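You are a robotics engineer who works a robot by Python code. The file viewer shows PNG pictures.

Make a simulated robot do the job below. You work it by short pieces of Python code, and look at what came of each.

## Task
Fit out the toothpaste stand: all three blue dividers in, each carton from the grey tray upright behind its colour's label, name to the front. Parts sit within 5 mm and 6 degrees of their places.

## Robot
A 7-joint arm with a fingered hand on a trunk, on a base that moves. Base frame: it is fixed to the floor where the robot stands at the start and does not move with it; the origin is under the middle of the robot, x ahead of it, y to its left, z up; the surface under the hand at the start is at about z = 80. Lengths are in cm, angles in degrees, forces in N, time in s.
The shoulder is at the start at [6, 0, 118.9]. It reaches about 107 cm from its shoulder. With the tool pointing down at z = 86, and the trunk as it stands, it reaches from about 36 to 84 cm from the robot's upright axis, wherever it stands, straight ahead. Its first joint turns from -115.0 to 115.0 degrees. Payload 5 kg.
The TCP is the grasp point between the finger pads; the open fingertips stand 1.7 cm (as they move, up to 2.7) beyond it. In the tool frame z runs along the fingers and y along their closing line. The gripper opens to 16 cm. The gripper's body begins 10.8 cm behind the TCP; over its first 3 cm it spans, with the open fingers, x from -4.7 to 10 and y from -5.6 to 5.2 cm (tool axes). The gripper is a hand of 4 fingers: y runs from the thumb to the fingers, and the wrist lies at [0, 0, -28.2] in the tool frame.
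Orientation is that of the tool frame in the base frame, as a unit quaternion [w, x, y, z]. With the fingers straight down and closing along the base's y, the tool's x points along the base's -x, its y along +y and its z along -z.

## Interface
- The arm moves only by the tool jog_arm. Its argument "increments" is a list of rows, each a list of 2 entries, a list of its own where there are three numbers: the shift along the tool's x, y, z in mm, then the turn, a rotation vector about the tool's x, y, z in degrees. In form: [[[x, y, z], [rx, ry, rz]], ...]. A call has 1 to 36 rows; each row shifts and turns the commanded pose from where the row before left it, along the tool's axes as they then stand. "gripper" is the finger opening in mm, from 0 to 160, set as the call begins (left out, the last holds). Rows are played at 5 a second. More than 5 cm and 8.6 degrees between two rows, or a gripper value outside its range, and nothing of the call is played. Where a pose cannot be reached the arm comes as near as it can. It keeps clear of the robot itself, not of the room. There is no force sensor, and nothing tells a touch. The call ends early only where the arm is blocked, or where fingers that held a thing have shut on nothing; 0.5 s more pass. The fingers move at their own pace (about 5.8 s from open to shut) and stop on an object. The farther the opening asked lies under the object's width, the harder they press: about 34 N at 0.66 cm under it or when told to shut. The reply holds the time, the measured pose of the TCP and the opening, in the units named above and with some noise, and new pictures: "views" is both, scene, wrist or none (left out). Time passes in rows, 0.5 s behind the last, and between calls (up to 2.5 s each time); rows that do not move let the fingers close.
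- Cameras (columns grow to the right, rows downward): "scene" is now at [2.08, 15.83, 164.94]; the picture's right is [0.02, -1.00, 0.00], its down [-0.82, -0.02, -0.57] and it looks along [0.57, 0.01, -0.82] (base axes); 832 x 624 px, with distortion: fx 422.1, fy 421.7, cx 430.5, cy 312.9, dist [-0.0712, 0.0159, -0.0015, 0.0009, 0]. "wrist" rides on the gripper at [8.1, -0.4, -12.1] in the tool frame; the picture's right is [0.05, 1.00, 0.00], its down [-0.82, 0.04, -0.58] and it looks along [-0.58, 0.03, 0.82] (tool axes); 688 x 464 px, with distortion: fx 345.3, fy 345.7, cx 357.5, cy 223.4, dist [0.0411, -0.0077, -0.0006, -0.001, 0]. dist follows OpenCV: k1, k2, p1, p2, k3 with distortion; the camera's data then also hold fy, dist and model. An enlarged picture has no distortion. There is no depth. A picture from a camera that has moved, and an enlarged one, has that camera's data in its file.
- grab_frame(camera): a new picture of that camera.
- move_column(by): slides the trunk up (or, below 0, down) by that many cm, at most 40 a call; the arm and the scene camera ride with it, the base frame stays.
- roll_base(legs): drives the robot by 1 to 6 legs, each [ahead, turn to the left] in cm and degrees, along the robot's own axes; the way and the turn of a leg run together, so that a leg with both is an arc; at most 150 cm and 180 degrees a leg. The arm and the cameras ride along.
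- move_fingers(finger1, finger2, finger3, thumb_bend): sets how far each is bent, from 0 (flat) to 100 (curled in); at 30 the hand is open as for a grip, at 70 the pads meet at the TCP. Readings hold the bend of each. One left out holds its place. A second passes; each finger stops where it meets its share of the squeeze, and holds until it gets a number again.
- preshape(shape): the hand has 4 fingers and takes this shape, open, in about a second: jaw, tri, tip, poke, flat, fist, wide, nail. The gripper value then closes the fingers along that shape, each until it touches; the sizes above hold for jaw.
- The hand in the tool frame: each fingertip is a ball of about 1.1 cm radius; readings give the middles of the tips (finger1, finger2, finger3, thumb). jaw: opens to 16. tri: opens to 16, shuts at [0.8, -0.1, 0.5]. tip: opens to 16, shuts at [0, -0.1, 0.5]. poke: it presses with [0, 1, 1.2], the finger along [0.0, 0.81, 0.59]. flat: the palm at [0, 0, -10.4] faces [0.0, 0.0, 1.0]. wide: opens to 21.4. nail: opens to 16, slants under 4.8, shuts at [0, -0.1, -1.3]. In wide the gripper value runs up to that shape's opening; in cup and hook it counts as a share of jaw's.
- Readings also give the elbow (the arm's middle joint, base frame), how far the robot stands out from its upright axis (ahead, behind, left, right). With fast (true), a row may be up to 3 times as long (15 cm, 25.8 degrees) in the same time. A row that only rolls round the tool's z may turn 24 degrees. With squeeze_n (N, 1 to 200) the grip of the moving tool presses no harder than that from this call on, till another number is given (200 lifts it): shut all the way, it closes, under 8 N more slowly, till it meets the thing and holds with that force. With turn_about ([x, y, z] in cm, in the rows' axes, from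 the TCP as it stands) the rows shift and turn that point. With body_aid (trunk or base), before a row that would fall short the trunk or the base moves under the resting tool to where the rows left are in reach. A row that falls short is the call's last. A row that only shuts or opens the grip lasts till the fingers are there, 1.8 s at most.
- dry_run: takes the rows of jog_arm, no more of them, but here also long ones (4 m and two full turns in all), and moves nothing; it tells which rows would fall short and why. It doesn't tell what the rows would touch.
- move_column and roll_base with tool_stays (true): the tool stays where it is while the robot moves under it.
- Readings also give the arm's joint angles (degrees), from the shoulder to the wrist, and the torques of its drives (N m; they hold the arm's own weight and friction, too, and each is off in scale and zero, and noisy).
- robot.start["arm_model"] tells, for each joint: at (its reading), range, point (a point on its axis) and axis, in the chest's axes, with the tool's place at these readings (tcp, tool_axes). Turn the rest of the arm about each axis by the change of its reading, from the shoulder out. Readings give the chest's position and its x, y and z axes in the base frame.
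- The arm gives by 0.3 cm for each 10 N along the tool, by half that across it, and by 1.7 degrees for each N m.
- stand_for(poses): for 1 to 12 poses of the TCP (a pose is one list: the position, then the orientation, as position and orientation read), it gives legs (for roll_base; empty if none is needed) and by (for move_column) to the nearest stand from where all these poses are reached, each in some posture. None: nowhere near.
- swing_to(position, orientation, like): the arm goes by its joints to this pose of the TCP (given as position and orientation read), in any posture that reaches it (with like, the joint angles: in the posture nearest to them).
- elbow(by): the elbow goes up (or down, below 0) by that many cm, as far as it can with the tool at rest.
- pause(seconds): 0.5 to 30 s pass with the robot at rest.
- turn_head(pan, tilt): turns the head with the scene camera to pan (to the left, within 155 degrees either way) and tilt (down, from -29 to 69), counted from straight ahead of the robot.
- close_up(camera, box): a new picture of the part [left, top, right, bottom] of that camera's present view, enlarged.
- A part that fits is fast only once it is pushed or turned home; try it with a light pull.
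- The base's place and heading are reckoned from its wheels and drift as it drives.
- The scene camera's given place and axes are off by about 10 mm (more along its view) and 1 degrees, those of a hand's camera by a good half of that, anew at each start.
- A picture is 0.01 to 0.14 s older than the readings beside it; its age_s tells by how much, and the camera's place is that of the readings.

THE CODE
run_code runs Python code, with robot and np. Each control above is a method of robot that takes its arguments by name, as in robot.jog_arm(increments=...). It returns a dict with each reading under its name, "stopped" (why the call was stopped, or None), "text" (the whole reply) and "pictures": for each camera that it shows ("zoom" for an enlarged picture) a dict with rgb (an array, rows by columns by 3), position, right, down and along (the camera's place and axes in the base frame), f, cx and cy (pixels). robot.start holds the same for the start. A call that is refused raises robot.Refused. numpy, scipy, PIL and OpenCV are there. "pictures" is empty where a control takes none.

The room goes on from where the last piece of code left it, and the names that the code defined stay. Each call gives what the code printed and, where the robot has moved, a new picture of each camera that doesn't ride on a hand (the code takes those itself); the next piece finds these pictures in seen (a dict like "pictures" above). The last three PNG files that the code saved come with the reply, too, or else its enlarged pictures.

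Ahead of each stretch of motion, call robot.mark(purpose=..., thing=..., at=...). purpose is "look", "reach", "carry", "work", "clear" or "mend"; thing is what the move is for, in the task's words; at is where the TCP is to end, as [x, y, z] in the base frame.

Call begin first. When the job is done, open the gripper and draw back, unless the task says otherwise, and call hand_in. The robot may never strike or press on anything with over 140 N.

Request:
begin()

```text
The code runs in /workdir/runs/start0.
time: 0.0
position: [58.84, 22.18, 110.09]
orientation: [0.0, 0.001, 1.0, -0.001]
finger_gap: 16.0
shape: jaw
bend: [30.0, 30.0, 30.0, 30.0]
fingertips: [[2.92, 9.06, 0.71], [-0.03, 8.98, 0.73], [-2.99, 9.0, 0.66], [0.05, -9.2, 0.47]]
joint angles: [-19.5, 25.7, 4.2, 90.6, -23.1, 75.2, -86.9]
joint torques: [-0.55, -26.55, 0.59, -10.11, 0.12, 0.09, 0.03]
elbow: [25.24, 7.3, 152.29]
trunk travel left (down, up): [-79.8, 19.2]
robot x, y, heading: [-0.06, -0.05, -0.0]
stands out: [64.3, 30.2, 34.5, 34.5]
chest position: [-0.02, 0.1, 118.96]
chest axes: [[1.0, 0.0, -0.0001], [0.0, 1.0, -0.0001], [0.0001, 0.0001, 1.0]]
head pan, tilt: [1.1, 55.0]
at 0 s; pictures: scene
```

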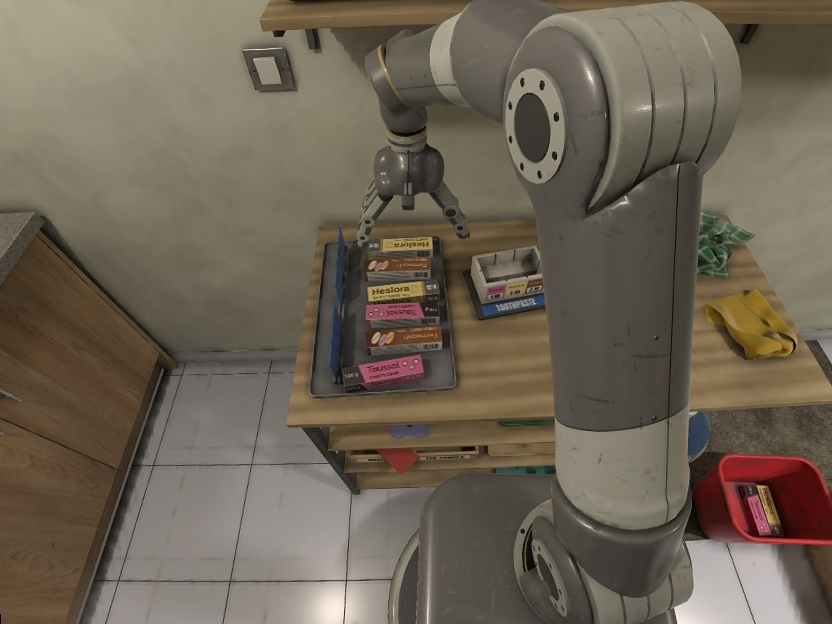

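```python
import numpy as np, cv2
from PIL import Image
print(robot.start.keys())
print(robot.start['arm_model'])
def save(p,name):
    Image.fromarray(np.asarray(p['rgb']).astype(np.uint8)).save(name)
r=robot.close_up(camera='scene',box=[290,215,480,405]); z1=r['pictures']['zoom']; save(z1,'a.png')
print({k:v for k,v in z1.items() if k!='rgb'}, z1['rgb'].shape)
r=robot.close_up(camera='scene',box=[450,225,570,335]); z2=r['pictures']['zoom']; save(z2,'b.png')
r=robot.grab_frame(camera='wrist'); w0=r['pictures']['wrist']; save(w0,'c.png')
print({k:v for k,v in w0.items() if k!='rgb'})
```

```text
dict_keys(['stopped', 'text', 'time', 'position', 'orientation', 'finger_gap', 'shape', 'bend', 'fingertips', 'joint angles', 'joint torques', 'elbow', 'trunk travel left (down, up)', 'robot x, y, heading', 'stands out', 'chest position', 'chest axes', 'head pan, tilt', 'pictures', 'arm_model'])
{'at': [-19.47, 25.67, 4.23, 90.62, -23.1, 75.18, -86.88], 'range': [[-112.0, 112.0], [-18.0, 155.0], [-147.0, 147.0], [2.0, 147.0], [-164.0, 164.0], [-164.0, 164.0], [-172.0, 172.0]], 'point': [[5.99, -0.02, -9.99], [5.99, -0.02, 0.01], [10.73, 1.66, 10.47], [25.04, 7.02, 33.17], [36.99, 12.23, 31.16], [58.87, 22.06, 19.36], [58.87, 22.06, 12.36]], 'axis': [[0.0001, 0.0001, -1.0], [-0.3333, 0.9428, 0.0001], [0.4083, 0.1442, 0.9014], [-0.3951, 0.9181, 0.032], [0.8184, 0.3676, -0.4416], [-0.0471, 0.8648, -0.5], [0.0003, 0.0003, -1.0]], 'slides': [False, False, False, False, False, False, False], 'tcp': [58.88, 22.07, -8.82], 'tool_axes': [[-1.0, 0.0, -0.0003], [0.0, 1.0, 0.0003], [0.0003, 0.0003, -1.0]]}
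{'position': array([  2.08,  15.83, 164.94]), 'right': array([ 1.860e-02, -9.998e-01,  1.000e-04]), 'down': array([-0.8193, -0.0153, -0.5731]), 'along': array([ 0.573 ,  0.0106, -0.8195]), 'f': 1375.3, 'cx': 566.7, 'cy': 322.6, 'age_s': 0.043} (627, 832, 3)
{'position': array([ 50.99,  21.74, 122.24]), 'right': array([-5.140e-02,  9.987e-01,  1.000e-04]), 'down': array([0.8155, 0.0419, 0.5773]), 'along': array([ 0.5765,  0.0297, -0.8165]), 'f': 345.3, 'cx': 357.5, 'cy': 223.4, 'fy': 345.7, 'dist': array([ 0.0411, -0.0077, -0.0006, -0.001 ,  0.    ]), 'model': 'radial', 'age_s': 0.033}
at 0 s; pictures: a.png, b.png, c.png
```

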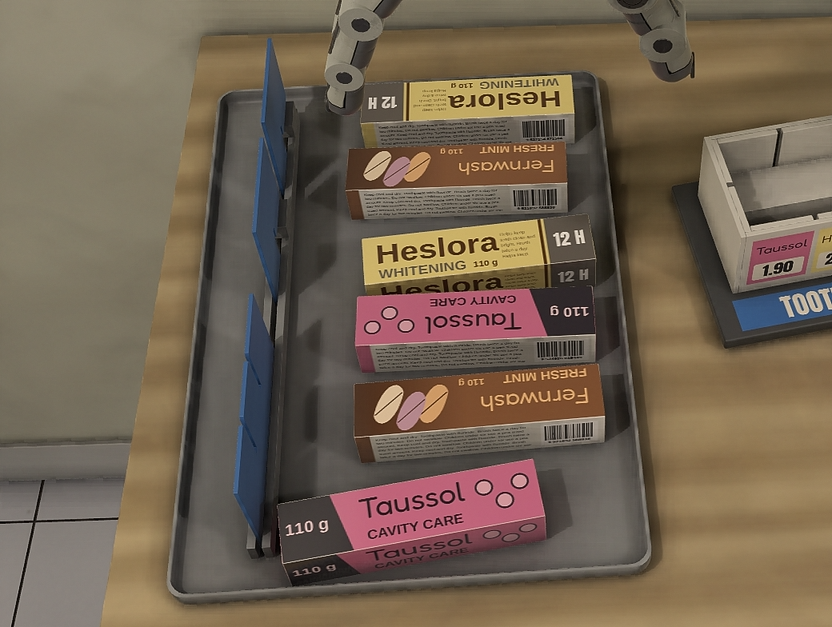

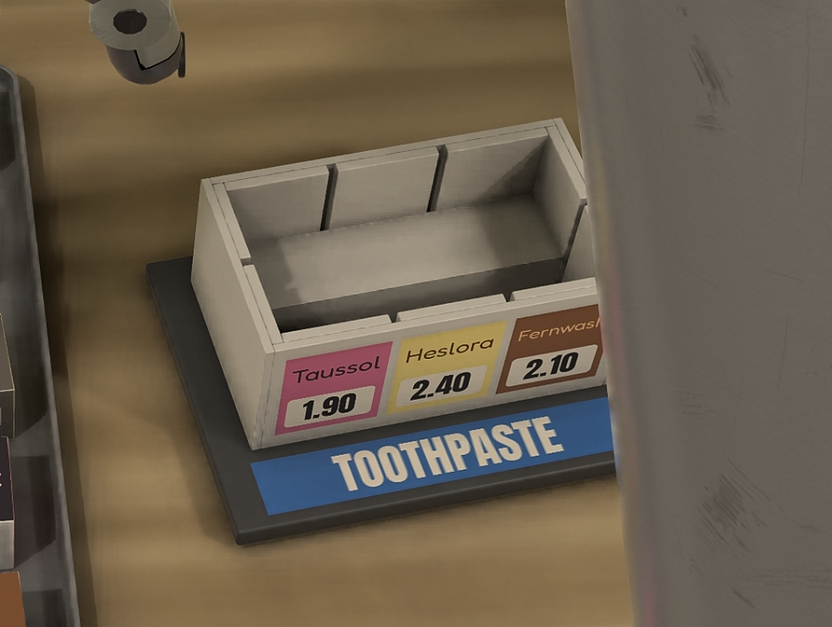

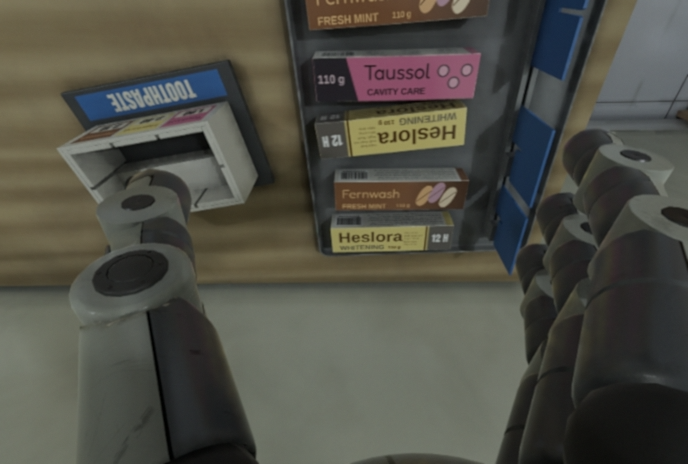

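```python
r=robot.close_up(camera='scene',box=[305,220,385,310]); z3=r['pictures']['zoom']; save(z3,'a.png')
r=robot.close_up(camera='scene',box=[300,295,380,395]); z4=r['pictures']['zoom']; save(z4,'b.png')
r=robot.close_up(camera='wrist',box=[420,0,688,290]); z5=r['pictures']['zoom']; save(z5,'c.png')
for z in (z3,z4,z5): print({k:v for k,v in z.items() if k!='rgb'}, z['rgb'].shape)
```

```text
{'position': array([  2.08,  15.83, 164.94]), 'right': array([ 1.860e-02, -9.998e-01,  1.000e-04]), 'down': array([-0.8193, -0.0153, -0.5731]), 'along': array([ 0.573 ,  0.0106, -0.8195]), 'f': 2911.8, 'cx': 1010.1, 'cy': 647.0, 'age_s': 0.043} (627, 832, 3)
{'position': array([  2.08,  15.83, 164.94]), 'right': array([ 1.860e-02, -9.998e-01,  1.000e-04]), 'down': array([-0.8193, -0.0153, -0.5731]), 'along': array([ 0.573 ,  0.0106, -0.8195]), 'f': 2618.0, 'cx': 981.7, 'cy': 111.3, 'age_s': 0.043} (627, 832, 3)
{'position': array([ 50.99,  21.74, 122.24]), 'right': array([-5.140e-02,  9.987e-01,  1.000e-04]), 'down': array([0.8155, 0.0419, 0.5773]), 'along': array([ 0.5765,  0.0297, -0.8165]), 'f': 554.2, 'cx': 112.4, 'cy': 352.0, 'age_s': 0.033} (459, 688, 3)
at 0 s; pictures: a.png, b.png, c.png
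```

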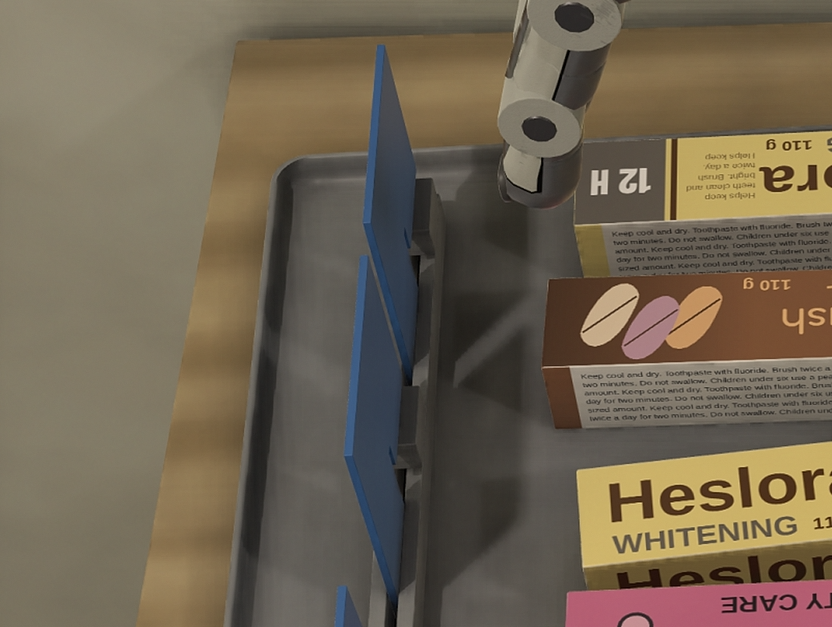

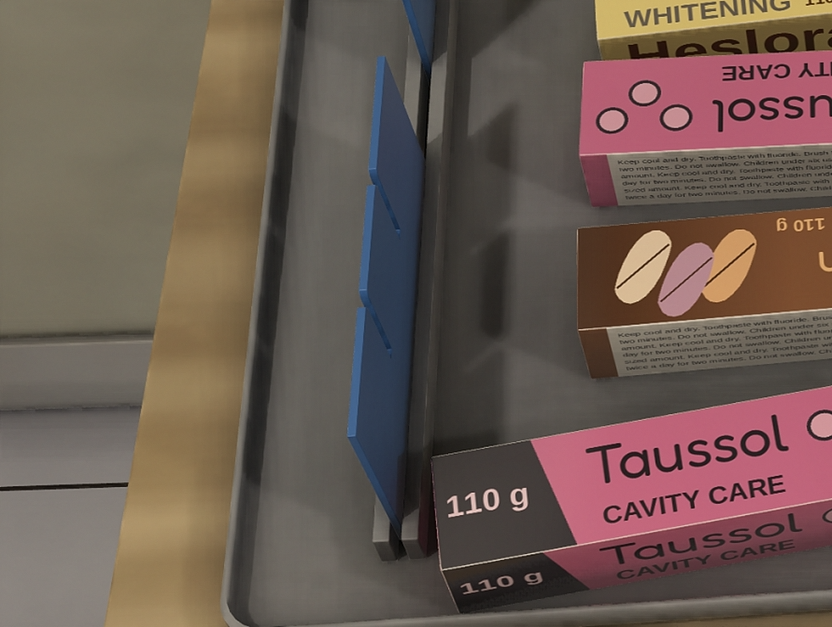

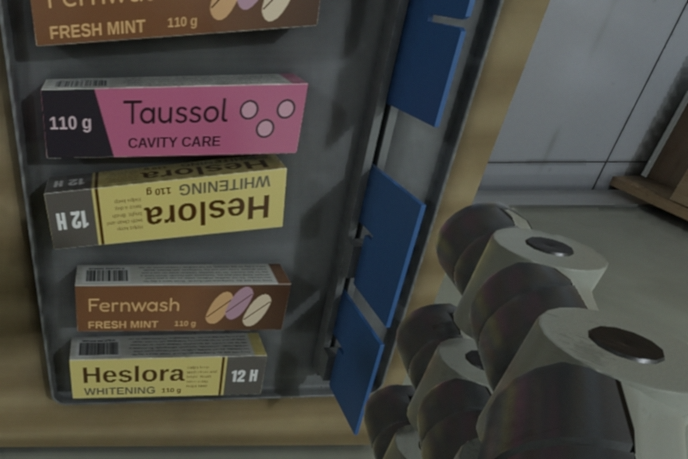

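```python
from scipy.spatial.transform import Rotation as Rot
np.set_printoptions(precision=2,suppress=True,linewidth=160)
def ray(p,u,v):
    fx=p['f']; fy=p.get('fy',fx)
    if p.get('dist') is not None:
        K=np.array([[fx,0,p['cx']],[0,fy,p['cy']],[0,0,1.]])
        x,y=cv2.undistortPoints(np.array([[[u,v]]],float),K,np.array(p['dist'],float))[0,0]
    else:
        x=(u-p['cx'])/fx; y=(v-p['cy'])/fy
    d=np.array(p['right'])*x+np.array(p['down'])*y+np.array(p['along'])
    return np.array(p['position'],float), d/np.linalg.norm(d)
def onz(p,u,v,z):
    o,d=ray(p,u,v); return o+d*(z-o[2])/d[2]
def onplane(p,u,v,pt,n):
    o,d=ray(p,u,v); n=np.array(n,float); return o+d*((np.array(pt)-o)@n)/(d@n)
def tri(*obs):
    A=np.zeros((3,3)); b=np.zeros(3); rs=[ray(*o) for o in obs]
    for o,d in rs:
        M=np.eye(3)-np.outer(d,d); A+=M; b+=M@o
    X=np.linalg.solve(A,b)
    return X, np.array([np.linalg.norm(np.cross(X-o,d)) for o,d in rs])
def proj(p,X):
    X=np.atleast_2d(np.array(X,float))-np.array(p['position'])
    c=np.stack([X@np.array(p['right']),X@np.array(p['down']),X@np.array(p['along'])],1)
    fx=p['f']; fy=p.get('fy',fx)
    K=np.array([[fx,0,p['cx']],[0,fy,p['cy']],[0,0,1.]])
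    dist=np.array(p['dist'],float) if p.get('dist') is not None else np.zeros(5)
    uv,_=cv2.projectPoints(c,np.zeros(3),np.zeros(3),K,dist)
    return uv[:,0,:]
pairs={'far short top far':((z3,381,45),(z5,358,432)),
'far short top near':((z3,367,222),(z5,383,343)),
'mid short top far':((z3,363,257),(z5,388,326)),
'mid short top near':((z3,348,457),(z5,425,205)),
'long top far':((z4,382,57),(z5,438,126)),
'pink2 top near-left':((z1,356,345),(z5,307,83)),
'pink2 top far-left':((z1,357,296),(z5,298,153)),
'pink2 top near-right':((z1,595,334),(z5,41,91)),
'pink2 top far-right':((z1,593,287),(z5,46,158)),
'brown far near-left':((z1,346,190),(z5,290,284)),
'brown far near-right':((z1,567,183),(z5,75,286)),
'yellow mid far-left':((z1,361,238),(z5,283,226)),
'yellow mid far-right':((z1,590,214),(z5,52,249)),
}
for k,(a,b) in pairs.items(): print(k,*tri(a,b))
r=robot.close_up(camera='wrist',box=[40,50,290,220]); z6=r['pictures']['zoom']; save(z6,'a.png')
r=robot.close_up(camera='scene',box=[355,230,455,310]); z7=r['pictures']['zoom']; save(z7,'b.png')
r=robot.close_up(camera='scene',box=[335,300,460,400]); z8=r['pictures']['zoom']; save(z8,'c.png')
```

```text
far short top far [74.15 38.27 96.72] [0.16 0.16]
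far short top near [68.46 38.52 94.64] [0.52 0.52]
mid short top far [67.57 38.71 94.01] [0.61 0.61]
mid short top near [60.64 38.77 92.34] [0.88 0.88]
long top far [56.99 38.91 90.28] [0.99 0.99]
pink2 top near-left [56.15 32.7  85.23] [1.16 1.16]
pink2 top far-left [60.03 32.94 85.87] [1.18 1.18]
pink2 top near-right [58.59 16.09 82.19] [1.3 1.3]
pink2 top far-right [63.13 16.28 81.75] [1.33 1.33]
brown far near-left [68.   34.01 88.24] [0.97 0.97]
brown far near-right [73.66 18.45 81.38] [1.35 1.35]
yellow mid far-left [64.44 32.85 86.99] [1.07 1.07]
yellow mid far-right [70.56 16.56 81.18] [1.35 1.35]
at 0 s; pictures: a.png, b.png, c.png
```

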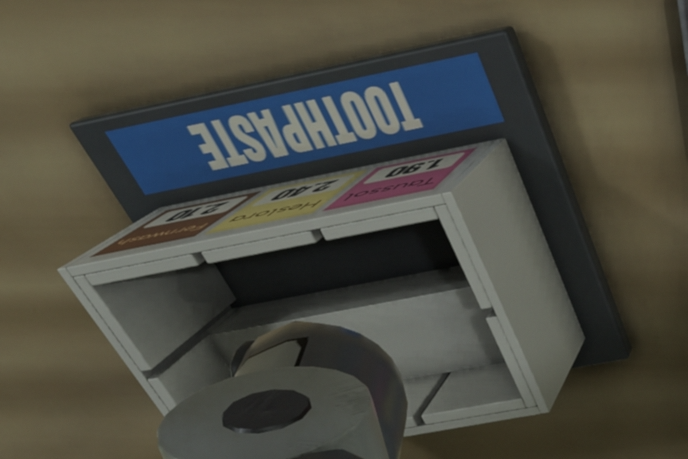

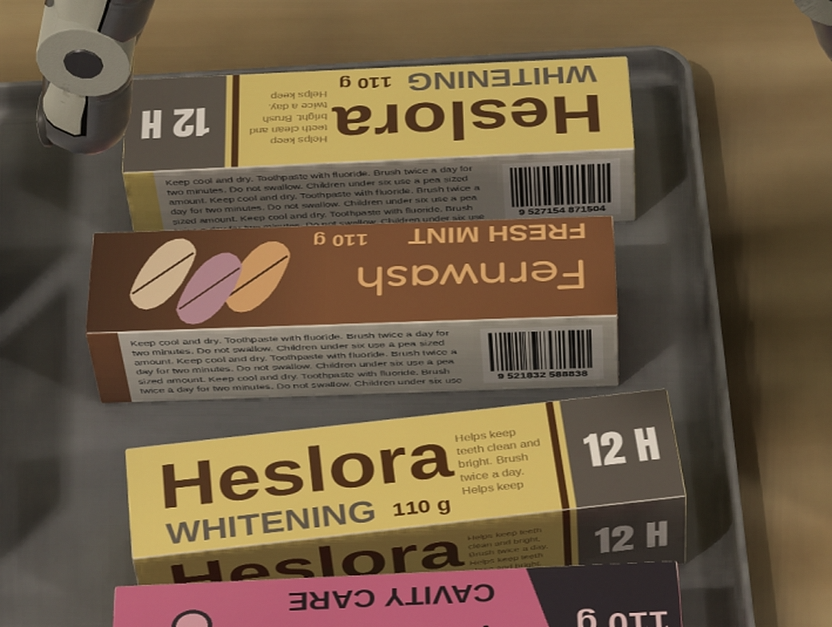

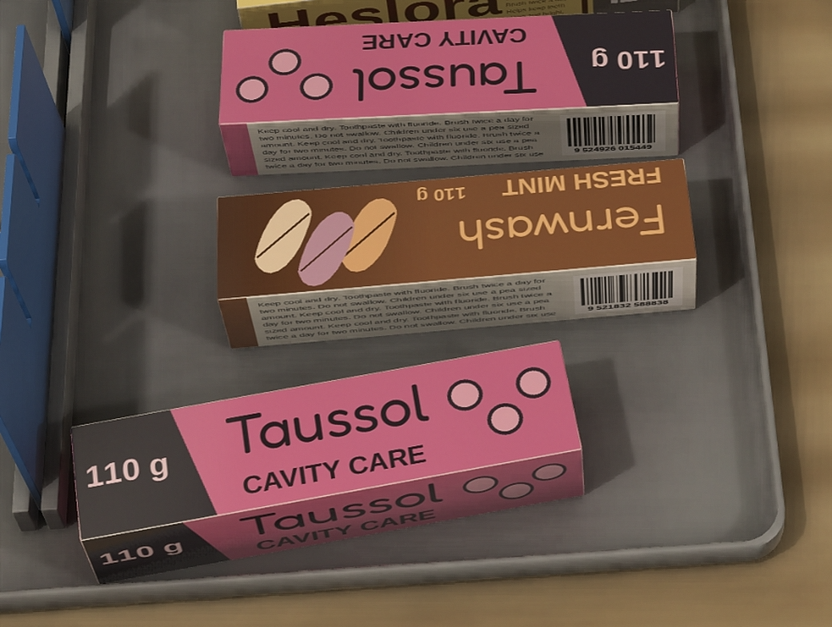

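```python
zt=84.0
C={'Y2':(z7,[(123,172),(634,149),(627,57),(130,77)]),
'B2':(z7,[(86,333),(618,314),(612,215),(91,233)]),
'Y1':(z7,[(132,558),(685,495),(668,390),(126,449)]),
'P2':(z8,[(220,124),(679,101),(673,10),(223,31)]),
'B1':(z8,[(218,298),(696,259),(684,158),(218,197)]),
'P1':(z8,[(82,540),(582,447),(559,341),(72,427)])}
for k,(p,pts) in C.items():
    P=np.array([onz(p,*q,zt) for q in pts])
    print(k,P[:,:2].tolist().__repr__()[:0],P[:,:2].ravel(),'L',np.linalg.norm(P[0]-P[1]).round(2),np.linalg.norm(P[2]-P[3]).round(2),'W',np.linalg.norm(P[1]-P[2]).round(2),np.linalg.norm(P[0]-P[3]).round(2))
def vert(p,top,bot,ztop):
    T=onz(p,*top,ztop); o,d=ray(p,*bot)
    s=((T-o)[:2]@d[:2])/(d[:2]@d[:2]); B=o+s*d
    return T,B
print(vert(z8,(218,298),(229,347),zt)); print(vert(z7,(86,333),(102,402),zt)); print(vert(z8,(582,447),(583,494),zt))
print('stand')
for zz in (87,88):
  for nm,q in {'BL':(202,179),'BR':(561,118),'FL':(265,353)}.items(): print(nm,onz(z2,*q,zz))
  for nm,q in {'FL':(452,192),'FR':(58,269),'BL':(549,412)}.items(): print('w',nm,onz(z6,*q,zz))
print(vert(z2,(265,353),(251,449),87.5)); print(vert(z6,(452,192),(505,139),87.5))
print('base', onz(z2,146,263,81),onz(z2,237,539,81),onz(z6,512,28,81),onz(z6,630,357,81),onz(z6,71,124,81))
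print('wrist pink2',[onz(z5,*q,zt) for q in [(307,83),(41,91),(46,158),(298,153)]])
```

```text
Y2  [77.83 33.7  79.2  16.65 83.51 16.95 82.24 33.92] L 17.1 17.01 W 4.32 4.41
B2  [70.79 34.15 71.91 17.05 76.21 17.33 75.09 34.47] L 17.14 17.17 W 4.31 4.31
Y1  [61.82 31.75 64.57 14.84 68.77 15.41 66.06 32.37] L 17.13 17.18 W 4.24 4.29
P2  [56.41 31.83 57.76 14.77 61.99 15.03 60.68 32.17] L 17.11 17.2 W 4.24 4.28
B1  [48.96 31.1  50.89 14.11 55.22 14.57 53.2  31.56] L 17.1 17.11 W 4.35 4.27
P1  [39.53 34.66 43.31 18.   47.44 18.92 43.75 35.58] L 17.08 17.06 W 4.23 4.31
(array([48.96, 31.1 , 84.  ]), array([48.94, 31.15, 80.47]))
(array([70.79, 34.15, 84.  ]), array([70.81, 34.09, 80.48]))
(array([43.31, 18.  , 84.  ]), array([43.31, 18.01, 80.37]))
stand
BL [74.08  6.65 87.  ]
BR [78.09 -9.64 87.  ]
FL [64.34  4.4  87.  ]
w FL [63.89  7.07 87.  ]
w FR [67.84 -9.22 87.  ]
w BL [73.6   9.41 87.  ]
BL [73.16  6.77 88.  ]
BR [77.11 -9.31 88.  ]
FL [63.54  4.55 88.  ]
w FL [63.52  7.49 88.  ]
w FR [67.36 -8.34 88.  ]
w BL [72.95  9.76 88.  ]
(array([63.94,  4.48, 87.5 ]), array([63.92,  4.39, 80.79]))
(array([63.7 ,  7.28, 87.5 ]), array([63.67,  7.25, 80.85]))
base [74.34  8.74 81.  ] [59.01  5.26 81.  ] [59.17  8.3  81.  ] [74.01 11.75 81.  ] [ 63.94 -11.06  81.  ]
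wrist pink2 [array([56.66, 34.29, 84.  ]), array([57.98, 17.57, 84.  ]), array([62.15, 17.81, 84.  ]), array([60.94, 34.78, 84.  ])]
at 0 s; pictures: none, as the robot has not moved
```

```python
s0=robot.start['pictures']['scene']
print({k:v for k,v in s0.items() if k!='rgb'})
def Rq(q): return Rot.from_quat([q[1],q[2],q[3],q[0]]).as_matrix()
def qR(R): 
    q=Rot.from_matrix(R).as_quat(); return [q[3],q[0],q[1],q[2]]
st=robot.start
R0=Rq(st['orientation']); p0=np.array(st['position'])
tips=np.array(st['fingertips'])@R0.T+p0
print(tips)
for zz in (87,87.5):
  for k,(a,b) in list(pairs.items())[:5]: print(k,onz(*a,zz),onz(*b,zz))
  print('long near',onz(z4,352,436,zz),'slits',onz(z4,373,183,zz),onz(z4,363,306,zz))
print('wall',onz(s0,240,362,0),onz(s0,180,363,0),'table',onz(s0,319,227,80),onz(s0,287,422,80),onz(s0,831,398,80))
xw=onz(s0,240,362,0)[0]
print('bracket',onplane(s0,314,48,[xw,0,0],[1,0,0]),'switch',onplane(s0,268,70,[xw,0,0],[1,0,0]))
r=robot.close_up(camera='scene',box=[340,130,490,260]); zz_=r['pictures']['zoom']
im=np.ascontiguousarray(zz_['rgb']).copy()
for t,uv in zip(tips,proj(zz_,tips)):
    d=(t-zz_['position'])@zz_['along']; cv2.circle(im,tuple(int(x) for x in uv),int(1.1*zz_['f']/d),(255,0,0),1)
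Image.fromarray(im).save('a.png')
im=np.ascontiguousarray(w0['rgb']).copy()
for t,uv in zip(tips,proj(w0,tips)):
    d=(t-w0['position'])@w0['along']; cv2.circle(im,tuple(int(x) for x in uv),int(1.1*w0['f']/d),(255,0,0),1)
Image.fromarray(im).save('b.png')
r=robot.close_up(camera='scene',box=[230,0,480,130]); zs=r['pictures']['zoom']; save(zs,'c.png')
```

```text
{'position': array([  2.08,  15.83, 164.94]), 'right': array([ 0.02, -1.  ,  0.  ]), 'down': array([-0.82, -0.02, -0.57]), 'along': array([ 0.57,  0.01, -0.82]), 'f': 422.1, 'cx': 430.5, 'cy': 312.9, 'fy': 421.7, 'dist': array([-0.07,  0.02, -0.  ,  0.  ,  0.  ]), 'model': 'radial', 'age_s': 0.043}
[[ 55.94  31.24 109.36]
 [ 58.89  31.16 109.34]
 [ 61.85  31.17 109.41]
 [ 58.77  12.98 109.64]]
far short top far [84.17 41.38 87.  ] [83.27 44.73 87.  ]
far short top near [75.   40.58 87.  ] [73.95 43.79 87.  ]
mid short top far [73.29 40.47 87.  ] [72.41 43.65 87.  ]
mid short top near [64.09 39.64 87.  ] [63.03 42.89 87.  ]
long top far [58.61 38.99 87.  ] [58.15 41.82 87.  ]
long near [42.94 37.64 87.  ] slits [53.05 38.47 87.  ] [47.97 38.05 87.  ]
far short top far [83.64 41.21 87.5 ] [82.81 44.41 87.5 ]
far short top near [74.53 40.42 87.5 ] [73.63 43.47 87.5 ]
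mid short top far [72.83 40.31 87.5 ] [72.1  43.34 87.5 ]
mid short top near [63.69 39.49 87.5 ] [62.86 42.59 87.5 ]
long top far [58.24 38.84 87.5 ] [58.05 41.54 87.5 ]
long near [42.68 37.5  87.5 ] slits [52.73 38.33 87.5 ] [47.68 37.9  87.5 ]
wall [ 88.9  102.75  -0.  ] [ 87.56 130.5    0.  ] table [91.15 49.71 80.  ] [32.84 46.61 80.  ] [ 39.47 -73.97  80.  ]
bracket [ 88.9   39.99 129.45] switch [ 88.9   50.28 125.39]
at 0 s; pictures: a.png, b.png, c.png
```

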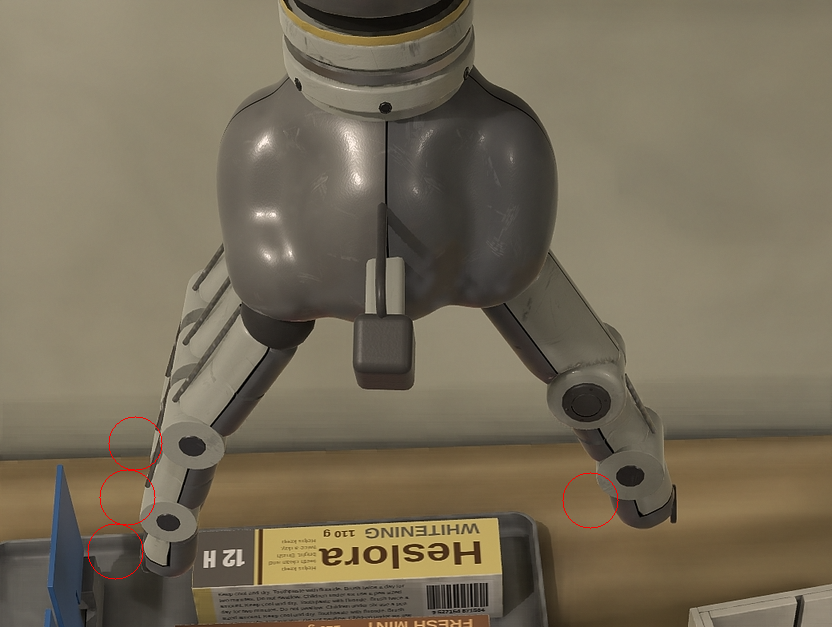

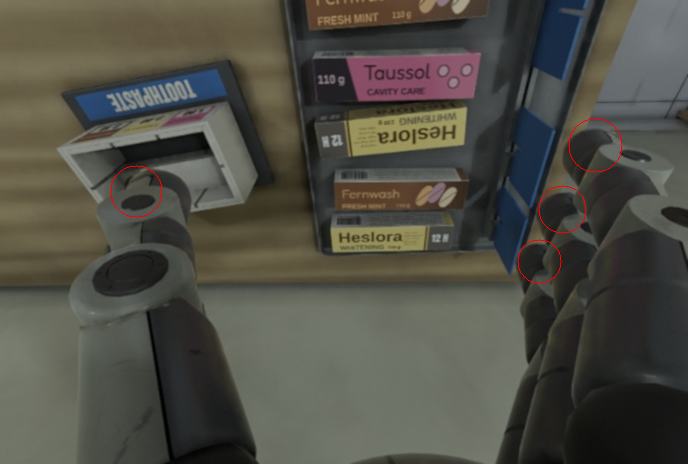

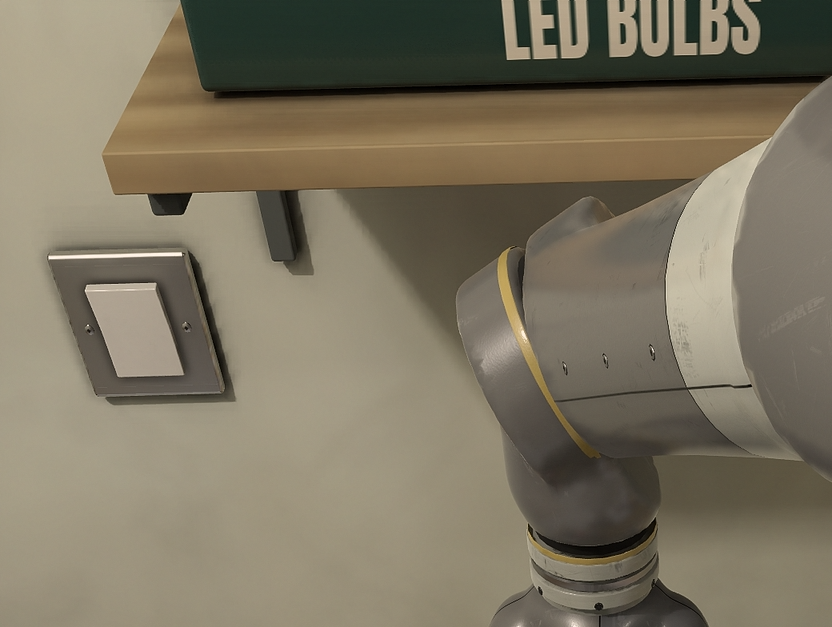

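```python
from scipy.optimize import least_squares
from scipy.spatial.transform import Slerp
from scipy.interpolate import PchipInterpolator
bw=onplane(zs,284,260,[91,0,0],[1,0,0]); print('bracket wall',bw)
for yy in (bw[1],bw[1]-1.0):
    bf=onplane(zs,168,213,[0,yy,0],[0,1,0]); print('bracket front',bf,'shelf corner',onz(zs,114,194,bf[2]+2),onz(zs,700,180,bf[2]+2))
AM=robot.start['arm_model']
AT=np.array(AM['at']); PT=np.array(AM['point']); AX=np.array(AM['axis']); AX/=np.linalg.norm(AX,axis=1)[:,None]; RG=np.array(AM['range'])
def fk(q,chest=(0,0,118.9)):
    R=np.eye(3); t=np.zeros(3); pts=[]
    for i in range(7):
        pts.append(R@PT[i]+t)
        Ri=Rot.from_rotvec(AX[i]*np.radians(q[i]-AT[i])).as_matrix()
        t=t+R@(PT[i]-Ri@PT[i]); R=R@Ri
    return R@np.array(AM['tcp'])+t+chest, R@np.array(AM['tool_axes']).T, np.array(pts)+chest
def ik(p,R,q0,chest=(0,0,118.9)):
    def f(q):
        a,b,_=fk(q,chest); return np.r_[a-p,30*Rot.from_matrix(b.T@R).as_rotvec(),0.002*(q-q0)]
    s=least_squares(f,np.clip(q0,RG[:,0]+.1,RG[:,1]-.1),bounds=(RG[:,0],RG[:,1])); return s.x,np.linalg.norm(s.fun[:6])
def Rz(a): return Rot.from_euler('z',a,degrees=True).as_matrix()
def Rx(a): return Rot.from_euler('x',a,degrees=True).as_matrix()
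def Ry(a): return Rot.from_euler('y',a,degrees=True).as_matrix()
RD=np.diag([-1.,1,-1])
def Rc(u,n,al,cam='down'):
    a=np.radians(al); u=np.array(u,float); n=np.array(n,float)
    z=-(np.cos(a)*n+np.sin(a)*u); x=np.sin(a)*n-np.cos(a)*u
    if cam=='up': x=-x
    return np.stack([x,np.cross(z,x),z],1)
def simpath(ws,q,n=8,chest=(0,0,118.9)):
    for (pa,Ra),(pb,Rb) in zip(ws[:-1],ws[1:]):
        sl=Slerp([0,1],Rot.from_matrix([Ra,Rb])); em=0; m6=999
        for s in np.linspace(0,1,n+1)[1:]:
            q,e=ik(np.array(pa)*(1-s)+np.array(pb)*s,sl(s).as_matrix(),q,chest); em=max(em,e); m6=min(m6,abs(q[5]))
        print('  ',np.array(pb),q.round(0),'err',round(em,2),'min j6',round(m6),'elbow',fk(q,chest)[2][3].round(0))
    return q
nf=-Rz(13.7)[:,0]
for cam in ('down','up'):
 for al in (15,40):
  for u,y in (([0,-1,0],20),([0,1,0],35)):
    print(cam,al,u)
    simpath([([68,0,95],Rz(13.7)@RD),([74,y,82.5],Rc(u,[0,0,1],al,cam)),([72,y,100],Rc(u,[0,0,1],al,cam)),([70,-4,106],Rc([0,0,1],nf,al,cam)),([66,4,96],Rc([0,0,1],nf,al,cam))],AT)
```

```text
bracket wall [ 91.    40.84 128.4 ]
bracket front [ 73.13  40.84 137.72] shelf corner [ 69.83  41.87 139.72] [ 71.82  15.76 139.72]
bracket front [ 70.29  39.84 138.81] shelf corner [ 66.9   40.74 140.81] [ 68.81  15.76 140.81]
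down 15 [0, -1, 0]
   [74.  20.  82.5] [-15.  65.  -8.  66.  13.  59. -23.] err 0.0 min j6 59 elbow [ 42.   9. 132.]
   [ 72  20 100] [-17.  47. -10.  72.   6.  72. -22.] err 0.0 min j6 60 elbow [ 36.   8. 142.]
   [ 70  -4 106] [-14.  37. -32. 131.  -8. -82. -41.] err 0.0 min j6 7 elbow [ 31.   4. 148.]
   [66  4 96] [-16.  49. -19. 135.  15. -97. -47.] err 0.0 min j6 84 elbow [ 37.   7. 142.]
down 15 [0, 1, 0]
   [74.  35.  82.5] [ -26.   90.   43.   17.  -88.  102. -172.] err 1.69 min j6 62 elbow [ 40.  19. 116.]
   [ 72  35 100] [ -21.   71.   44.   34.  -90.  112. -172.] err 1.47 min j6 104 elbow [ 40.  16. 129.]
   [ 70  -4 106] [  82.  129.   99.  131. -164.   60.  -79.] err 0.22 min j6 43 elbow [ 14. -29.  95.]
   [66  4 96] [ 101.  155.   78.  133. -164.   55. -104.] err 3.43 min j6 55 elbow [  7. -16.  84.]
down 40 [0, -1, 0]
   [74.  20.  82.5] [  2.  69.   6.  66.  27.  63. -46.] err 0.0 min j6 63 elbow [ 44.  -1. 129.]
   [ 72  20 100] [  2.  49.   5.  77.  23.  72. -42.] err 0.0 min j6 64 elbow [ 38.  -1. 141.]
   [ 70  -4 106] [  55.   30.   50.  123.   -9.  -10. -108.] err 0.0 min j6 1 elbow [ 21. -16. 151.]
   [66  4 96] [  35.   37.   36.  131.    9.  -34. -109.] err 0.0 min j6 13 elbow [ 28. -13. 148.]
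down 40 [0, 1, 0]
   [74.  35.  82.5] [ -35.   92.   22.   17.  -90.  111. -172.] err 6.83 min j6 66 elbow [ 37.  23. 114.]
   [ 72  35 100] [ -34.   71.   20.   35.  -90.  118. -172.] err 6.54 min j6 113 elbow [ 37.  22. 128.]
   [ 70  -4 106] [ 40.  24.  32. 123. -43. -15. -65.] err 1.1 min j6 7 elbow [ 22. -11. 153.]
   [66  4 96] [ 14.  31.  14. 131.  -6. -36. -84.] err 0.0 min j6 18 elbow [ 29.  -5. 150.]
up 15 [0, -1, 0]
   [74.  20.  82.5] [  10.   71.   39.   66.  -45.   59. -172.] err 0.0 min j6 52 elbow [ 43.  -4. 128.]
   [ 72  20 100] [  16.   56.   49.   72.  -48.   73. -172.] err 0.0 min j6 60 elbow [ 39.  -6. 138.]
   [ 70  -4 106] [  76.   57.   77.  127. -164.   26. -172.] err 7.1 min j6 26 elbow [ 18. -31. 139.]
   [66  4 96] [  61.   57.   69.  131. -164.   42. -172.] err 11.6 min j6 28 elbow [ 25. -27. 139.]
up 15 [0, 1, 0]
   [74.  35.  82.5] [-34.  91. -23.  12. -21. 101.   0.] err 1.62 min j6 55 elbow [ 39.  20. 114.]
   [ 72  35 100] [-35.  79. -25.  12. -30. 121. -12.] err 1.31 min j6 103 elbow [ 39.  21. 123.]
   [ 70  -4 106] [ 28.  93. -16.   2.  59.  99. -21.] err 30.86 min j6 99 elbow [ 39. -19. 113.]
   [66  4 96] [ 21. 121. -75.   2. 155.  98. -63.] err 33.75 min j6 98 elbow [ 35. -15.  98.]
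up 40 [0, -1, 0]
   [74.  20.  82.5] [  34.  104.   89.   70.  -90.   73. -172.] err 1.24 min j6 42 elbow [ 39. -18. 109.]
   [ 72  20 100] [  37.   93.   97.   77.  -88.   85. -168.] err 0.89 min j6 75 elbow [ 39. -20. 117.]
   [ 70  -4 106] [  65.   39.   63.  123. -143.   13. -172.] err 6.67 min j6 2 elbow [ 20. -22. 148.]
   [66  4 96] [  56.   55.   62.  131. -164.   41. -172.] err 0.0 min j6 17 elbow [ 27. -25. 140.]
up 40 [0, 1, 0]
   [74.  35.  82.5] [-42.  94. -34.  12. -33. 111.   0.] err 6.75 min j6 49 elbow [ 36.  24. 113.]
   [ 72  35 100] [-43.  83. -40.  12. -42. 131. -18.] err 6.37 min j6 114 elbow [ 36.  25. 121.]
   [ 70  -4 106] [ 14.  77. -28.   2.  17. 110.  21.] err 25.4 min j6 110 elbow [ 43. -11. 124.]
   [66  4 96] [  4.  87. -95.   2.  82. 105.  29.] err 30.22 min j6 105 elbow [ 44.  -7. 122.]
at 0 s; pictures: none, as the robot has not moved
```

```python
class S: pass
G=S(); G.p=np.array(AM['tcp'])+np.array([0,0.05,118.92]); G.R=RD.copy(); G.last=robot.start; G.pics={}
def path(ws,v=3.5,w=7.0,ease=True,nmin=2):
    # smooth path from the commanded pose through waypoints [(p,R)]
    P=[G.p]+[np.array(a,float) for a,b in ws]; Rs=[G.R]
    for a,b in ws: Rs.append(Rs[-1] if b is None else b)
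    T=[0]
    for i in range(len(ws)):
        T.append(T[-1]+max(np.linalg.norm(P[i+1]-P[i])/v,np.degrees(Rot.from_matrix(Rs[i].T@Rs[i+1]).magnitude())/w,1e-3))
    f=PchipInterpolator(T,np.array(P)); sl=Slerp(T,Rot.from_matrix(Rs))
    n=max(nmin,int(np.ceil(T[-1]))+(1 if ease else 0))
    while True:
        wt=np.ones(n)
        if ease and n>=3: wt[0]=0.55; wt[-1]=0.45
        s=np.clip(np.cumsum(wt)/wt.sum()*T[-1],0,T[-1])
        poses=[(f(x),sl(x).as_matrix()) for x in s]
        rows=torows(poses)
        if max(np.linalg.norm(r[0]) for r in rows)<49 and max(np.linalg.norm(r[1]) for r in rows)<8.5: return poses
        n+=1
def torows(poses):
    p,R=G.p,G.R; rows=[]
    for a,b in poses:
        rows.append([(R.T@(a-p)*10).tolist(),np.degrees(Rot.from_matrix(R.T@b).as_rotvec()).tolist()]); p,R=a,b
    return rows
def rep(r):
    G.last=r; Rm=Rq(r['orientation'])
    print('t',r['time'],'stopped',r['stopped'],'| pos',r['position'],'cmd',G.p,'rot err',np.degrees(Rot.from_matrix(Rm@G.R.T).as_rotvec()),'gap',r['finger_gap'])
    print('   q',r['joint angles'],'tq',r['joint torques']); print('   tips',r['fingertips'],r['bend'])
def play(poses,**kw):
    r=robot.jog_arm(increments=torows(poses),**kw); G.p,G.R=poses[-1][0].copy(),poses[-1][1].copy(); rep(r)
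    if r['stopped']: print(r['text'])
    return r
def go(ws,v=3.5,w=7.0,ease=True,nmin=2,**kw): return play(path(ws,v,w,ease,nmin),**kw)
def grip(g,n=1,**kw): return play([(G.p,G.R)]*n,gripper=g,**kw)
def shot(name,cam='wrist',box=None,fn=None):
    r=robot.grab_frame(camera=cam) if box is None else robot.close_up(camera=cam,box=[int(b) for b in box])
    p=dict(r['pictures'][cam if box is None else 'zoom']); p['cam']=cam; p['cp']=G.p.copy(); p['cR']=G.R.copy()
    p['read']={k:v for k,v in r.items() if k!='pictures'}; p['last']={k:v for k,v in G.last.items() if k!='pictures'}
    G.pics[name]=p
    if fn: save(p,fn)
    return p
for i in range(3):
    p=shot('w0'); print(p['position'],p['along'].round(4).tolist(),p['read'].get('position'),p['read'].get('orientation'))
shot('w0a',box=[40,50,290,220]); shot('w0b',box=[280,0,620,280])
robot.mark(purpose='reach',thing='long blue divider',at=[50.5,40.8,95])
r=go([([50.5,40.8,95],Rz(5)@RD)],gripper=70)
shot('w1',fn='a.png'); shot('s1','scene',[270,230,430,400],fn='b.png')
```

```text
[ 50.99  21.74 122.24] [0.5765, 0.0297, -0.8165] None None
[ 50.99  21.74 122.24] [0.5765, 0.0297, -0.8165] None None
[ 50.99  21.74 122.24] [0.5765, 0.0297, -0.8165] None None
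t 2.3 stopped None | pos [50.56, 40.81, 95.03] cmd [50.5 40.8 95. ] rot err [-0.1  -0.23 -0.19] gap 6.91
   q [-36.8, 40.5, 8.0, 90.6, -22.5, 57.7, -62.6] tq [-0.11, -30.72, 1.88, -8.6, 0.13, 0.01, 0.03]
   tips [[3.06, 4.49, 0.59], [0.04, 4.5, 0.63], [-3.03, 4.59, 0.6], [0.09, -4.76, 0.51]] [53.0, 53.0, 53.0, 53.0]
at 2 s; pictures: scene, a.png, b.png
```

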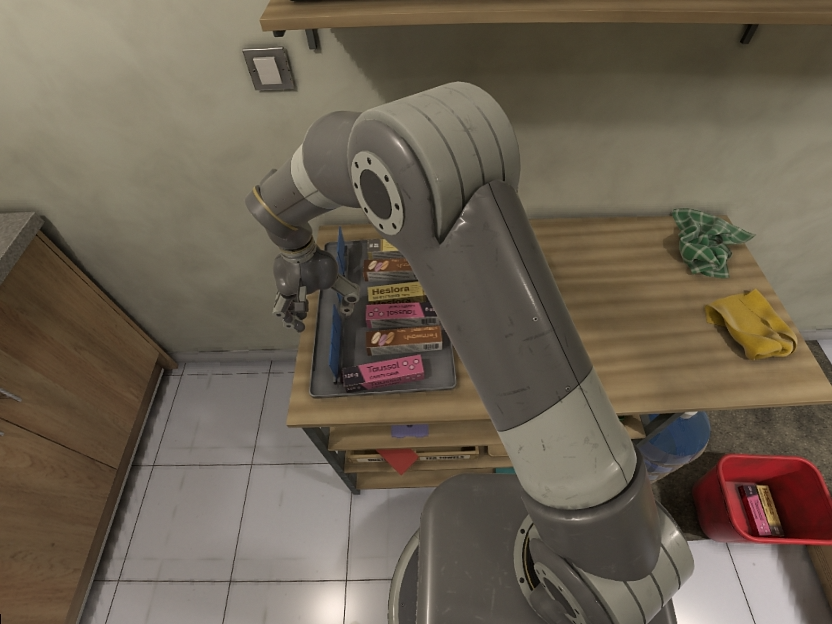

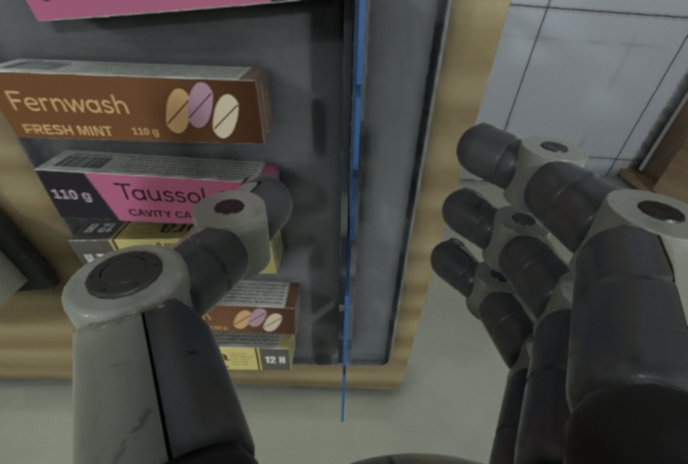

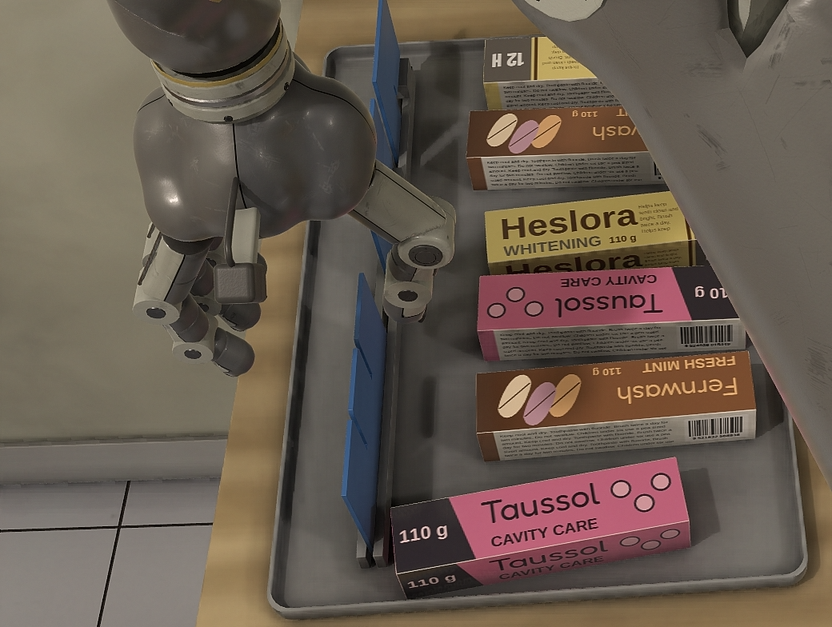

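```python
a=shot('w1a',box=[200,0,540,230],fn='a.png'); b=shot('w1b',box=[190,200,530,430],fn='b.png'); save(G.pics['w0b'],'c.png')
for p in (a,b,G.pics['w0b']): print({k:p[k] for k in ('position','right','down','along','f','cx','cy')})
print(a['read'])
```

```text
{'position': array([ 42.52,  39.76, 106.96]), 'right': array([-0.13,  0.99, -0.  ]), 'down': array([0.81, 0.11, 0.58]), 'along': array([ 0.58,  0.08, -0.81]), 'f': 700.6, 'cx': 318.7, 'cy': 445.3}
{'position': array([ 42.52,  39.76, 106.96]), 'right': array([-0.13,  0.99, -0.  ]), 'down': array([0.81, 0.11, 0.58]), 'along': array([ 0.58,  0.08, -0.81]), 'f': 697.0, 'cx': 338.6, 'cy': 47.1}
{'position': array([ 50.99,  21.74, 122.24]), 'right': array([-0.05,  1.  ,  0.  ]), 'down': array([0.82, 0.04, 0.58]), 'along': array([ 0.58,  0.03, -0.82]), 'f': 574.9, 'cx': 193.6, 'cy': 364.8}
{'stopped': None, 'text': '2.03 times; it has an f, cx and cy of its own', '2.03 times; it has an f, cx and cy of its own': ''}
at 2 s; pictures: a.png, b.png, c.png
```

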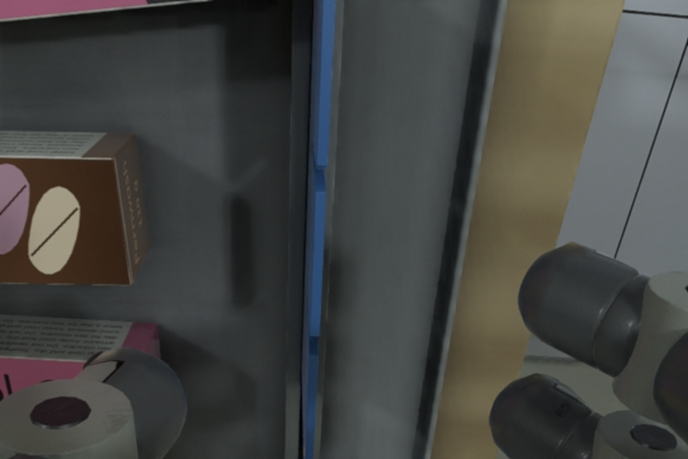

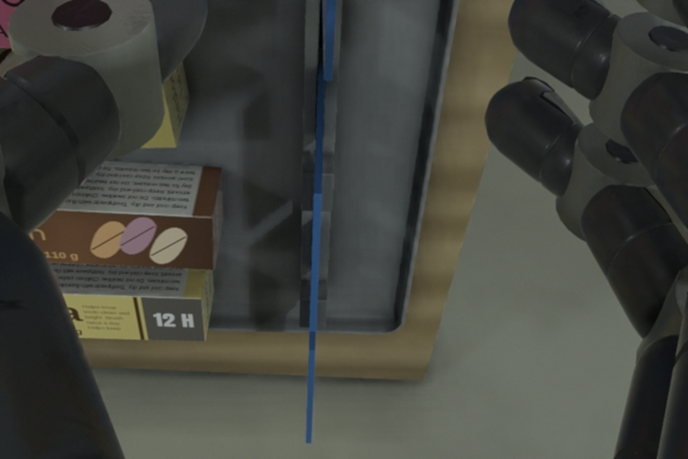

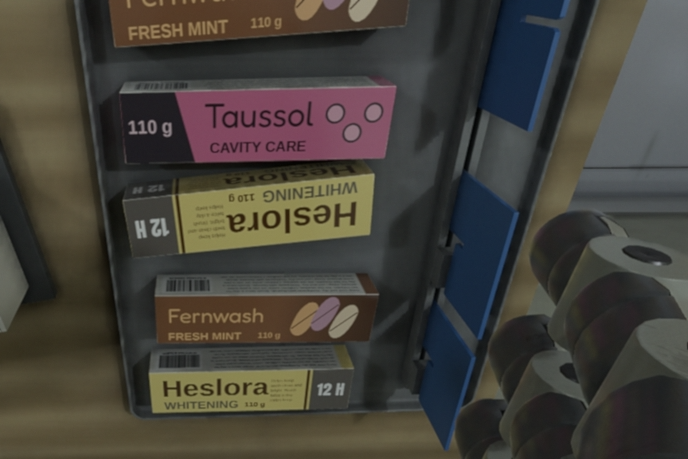

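```python
P=G.pics
def camR(p): 
    M=np.stack([p['right'],p['down'],p['along']],1); U,_,V=np.linalg.svd(M); return U@V
for n in ('w0','w1'):
    p=P[n]; Rm=Rq(p['last']['orientation']); pm=np.array(p['last']['position'])
    print(n,'by reading',Rm.T@(p['position']-pm),Rot.from_matrix(Rm.T@camR(p)).as_euler('xyz',degrees=True),'by cmd',p['cR'].T@(p['position']-p['cp']),Rot.from_matrix(p['cR'].T@camR(p)).as_euler('xyz',degrees=True))
    print(p['last']['text'] if n=='w1' else '')
pr={'far short far':((P['w0b'],448,448),(P['w1b'],308.5,442)),
'far short near':((P['w0b'],474,356),(P['w1b'],312,350)),
'mid short far':((P['w0b'],479,338),(P['w1b'],312.5,332)),
'mid short near':((P['w0b'],517,212),(P['w1b'],317.5,194)),
'long far':((P['w0b'],530,130),(P['w1b'],328.5,80)),
'B2 far-left':((P['w0b'],369,341),(P['w1b'],213,268)),
'B2 near-left':((P['w0b'],378,294),(P['w1b'],213,217)),
'Y2 far-left':((P['w0b'],346,409),(P['w1b'],204,340)),
'B1 far-left':((P['w0b'],406,25),(P['w1a'],130,285)),
}
for k,(a,b) in pr.items(): print(k,*tri(a,b))
for q in [(321,165),(320,191),(315,335),(314,354),(329,0)]: print(q,onz(P['w1a'],*q,87.5))
```

```text
w0 by reading [  7.85  -0.48 -12.15] [-35.27   0.12  86.94] by cmd [  7.89  -0.38 -12.14] [-35.26   0.    87.05]

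w1 by reading [  8.05  -0.4  -11.96] [-35.3    0.02  87.13] by cmd [  8.04  -0.34 -11.96] [-35.52  -0.12  87.32]
time: 2.3
position: [50.56, 40.81, 95.03]
orientation: [0.002, -0.042, 0.999, -0.001]
finger_gap: 6.91
shape: jaw
bend: [53.0, 53.0, 53.0, 53.0]
fingertips: [[3.06, 4.49, 0.59], [0.04, 4.5, 0.63], [-3.03, 4.59, 0.6], [0.09, -4.76, 0.51]]
joint angles: [-36.8, 40.5, 8.0, 90.6, -22.5, 57.7, -62.6]
joint torques: [-0.11, -30.72, 1.88, -8.6, 0.13, 0.01, 0.03]
elbow: [28.28, 17.29, 145.6]
joints allow a turn about the tool's z of: [320.0, -130.0]
trunk travel left (down, up): [-79.8, 19.2]
robot x, y, heading: [-0.06, -0.05, -0.0]
stands out: [56.9, 30.2, 49.6, 34.5]
chest position: [-0.03, 0.11, 118.96]
chest axes: [[1.0, 0.0, 0.0], [0.0, 1.0, -0.0003], [0.0, 0.0003, 1.0]]
head pan, tilt: [1.1, 55.0]
far short far [81.53 43.41 88.83] [0.09 0.09]
far short near [72.8  42.6  88.77] [0.07 0.07]
mid short far [71.3  42.45 88.79] [0.05 0.05]
mid short near [62.33 41.65 88.79] [0.1 0.1]
long far [58.02 41.5  87.27] [0.09 0.09]
B2 far-left [75.65 37.25 82.73] [0.15 0.15]
B2 near-left [71.44 37.06 82.64] [0.07 0.07]
Y2 far-left [82.98 36.89 82.59] [0.15 0.15]
B1 far-left [53.45 34.34 82.98] [0.12 0.12]
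(321, 165) [47.22 40.42 87.5 ]
(320, 191) [47.89 40.48 87.5 ]
(315, 335) [52.19 40.91 87.5 ]
(314, 354) [52.84 40.96 87.5 ]
(329, 0) [43.53 40.1  87.5 ]
at 2 s; pictures: none, as the robot has not moved
```

```python
MR0=Rot.from_euler('xyz',[-35.28,0.05,87.05],degrees=True).as_matrix(); MT0=np.array([8.05,-0.42,-12.08])
G.MR=MR0.copy(); G.MT=MT0.copy()
def toolcam(p,MR=None,MT=None):
    MR=G.MR if MR is None else MR; MT=G.MT if MT is None else MT
    q=dict(p); q['position']=MT; q['right'],q['down'],q['along']=MR.T; return q
ims=[]
tp=np.array([[3,4.53,0.6],[0,4.53,0.6],[-3,4.53,0.6],[0,-4.73,0.45]])
for i,uv in enumerate(proj(toolcam(P['w1']),tp)):
    p=shot('w1t%d'%i,box=[uv[0]-60,uv[1]-40,uv[0]+60,uv[1]+40])
    im=np.ascontiguousarray(np.clip(p['rgb'].astype(float)*1.7,0,255).astype(np.uint8))
    c=toolcam(p); d=tp[i]-G.MT; D=np.linalg.norm(d); d/=D; e1=np.cross(d,[1,0,0]); e1/=np.linalg.norm(e1); e2=np.cross(d,e1)
    ring=[tp[i]+1.103*(np.cos(t)*e1+np.sin(t)*e2) for t in np.linspace(0,6.28,40)]
    for q in proj(c,ring): cv2.circle(im,(int(q[0]),int(q[1])),2,(255,0,0),-1)
    ims.append(im)
Image.fromarray(np.vstack([np.hstack(ims[:2]),np.hstack(ims[2:])])).save('a.png')
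```

```text
at 2 s; pictures: a.png
```

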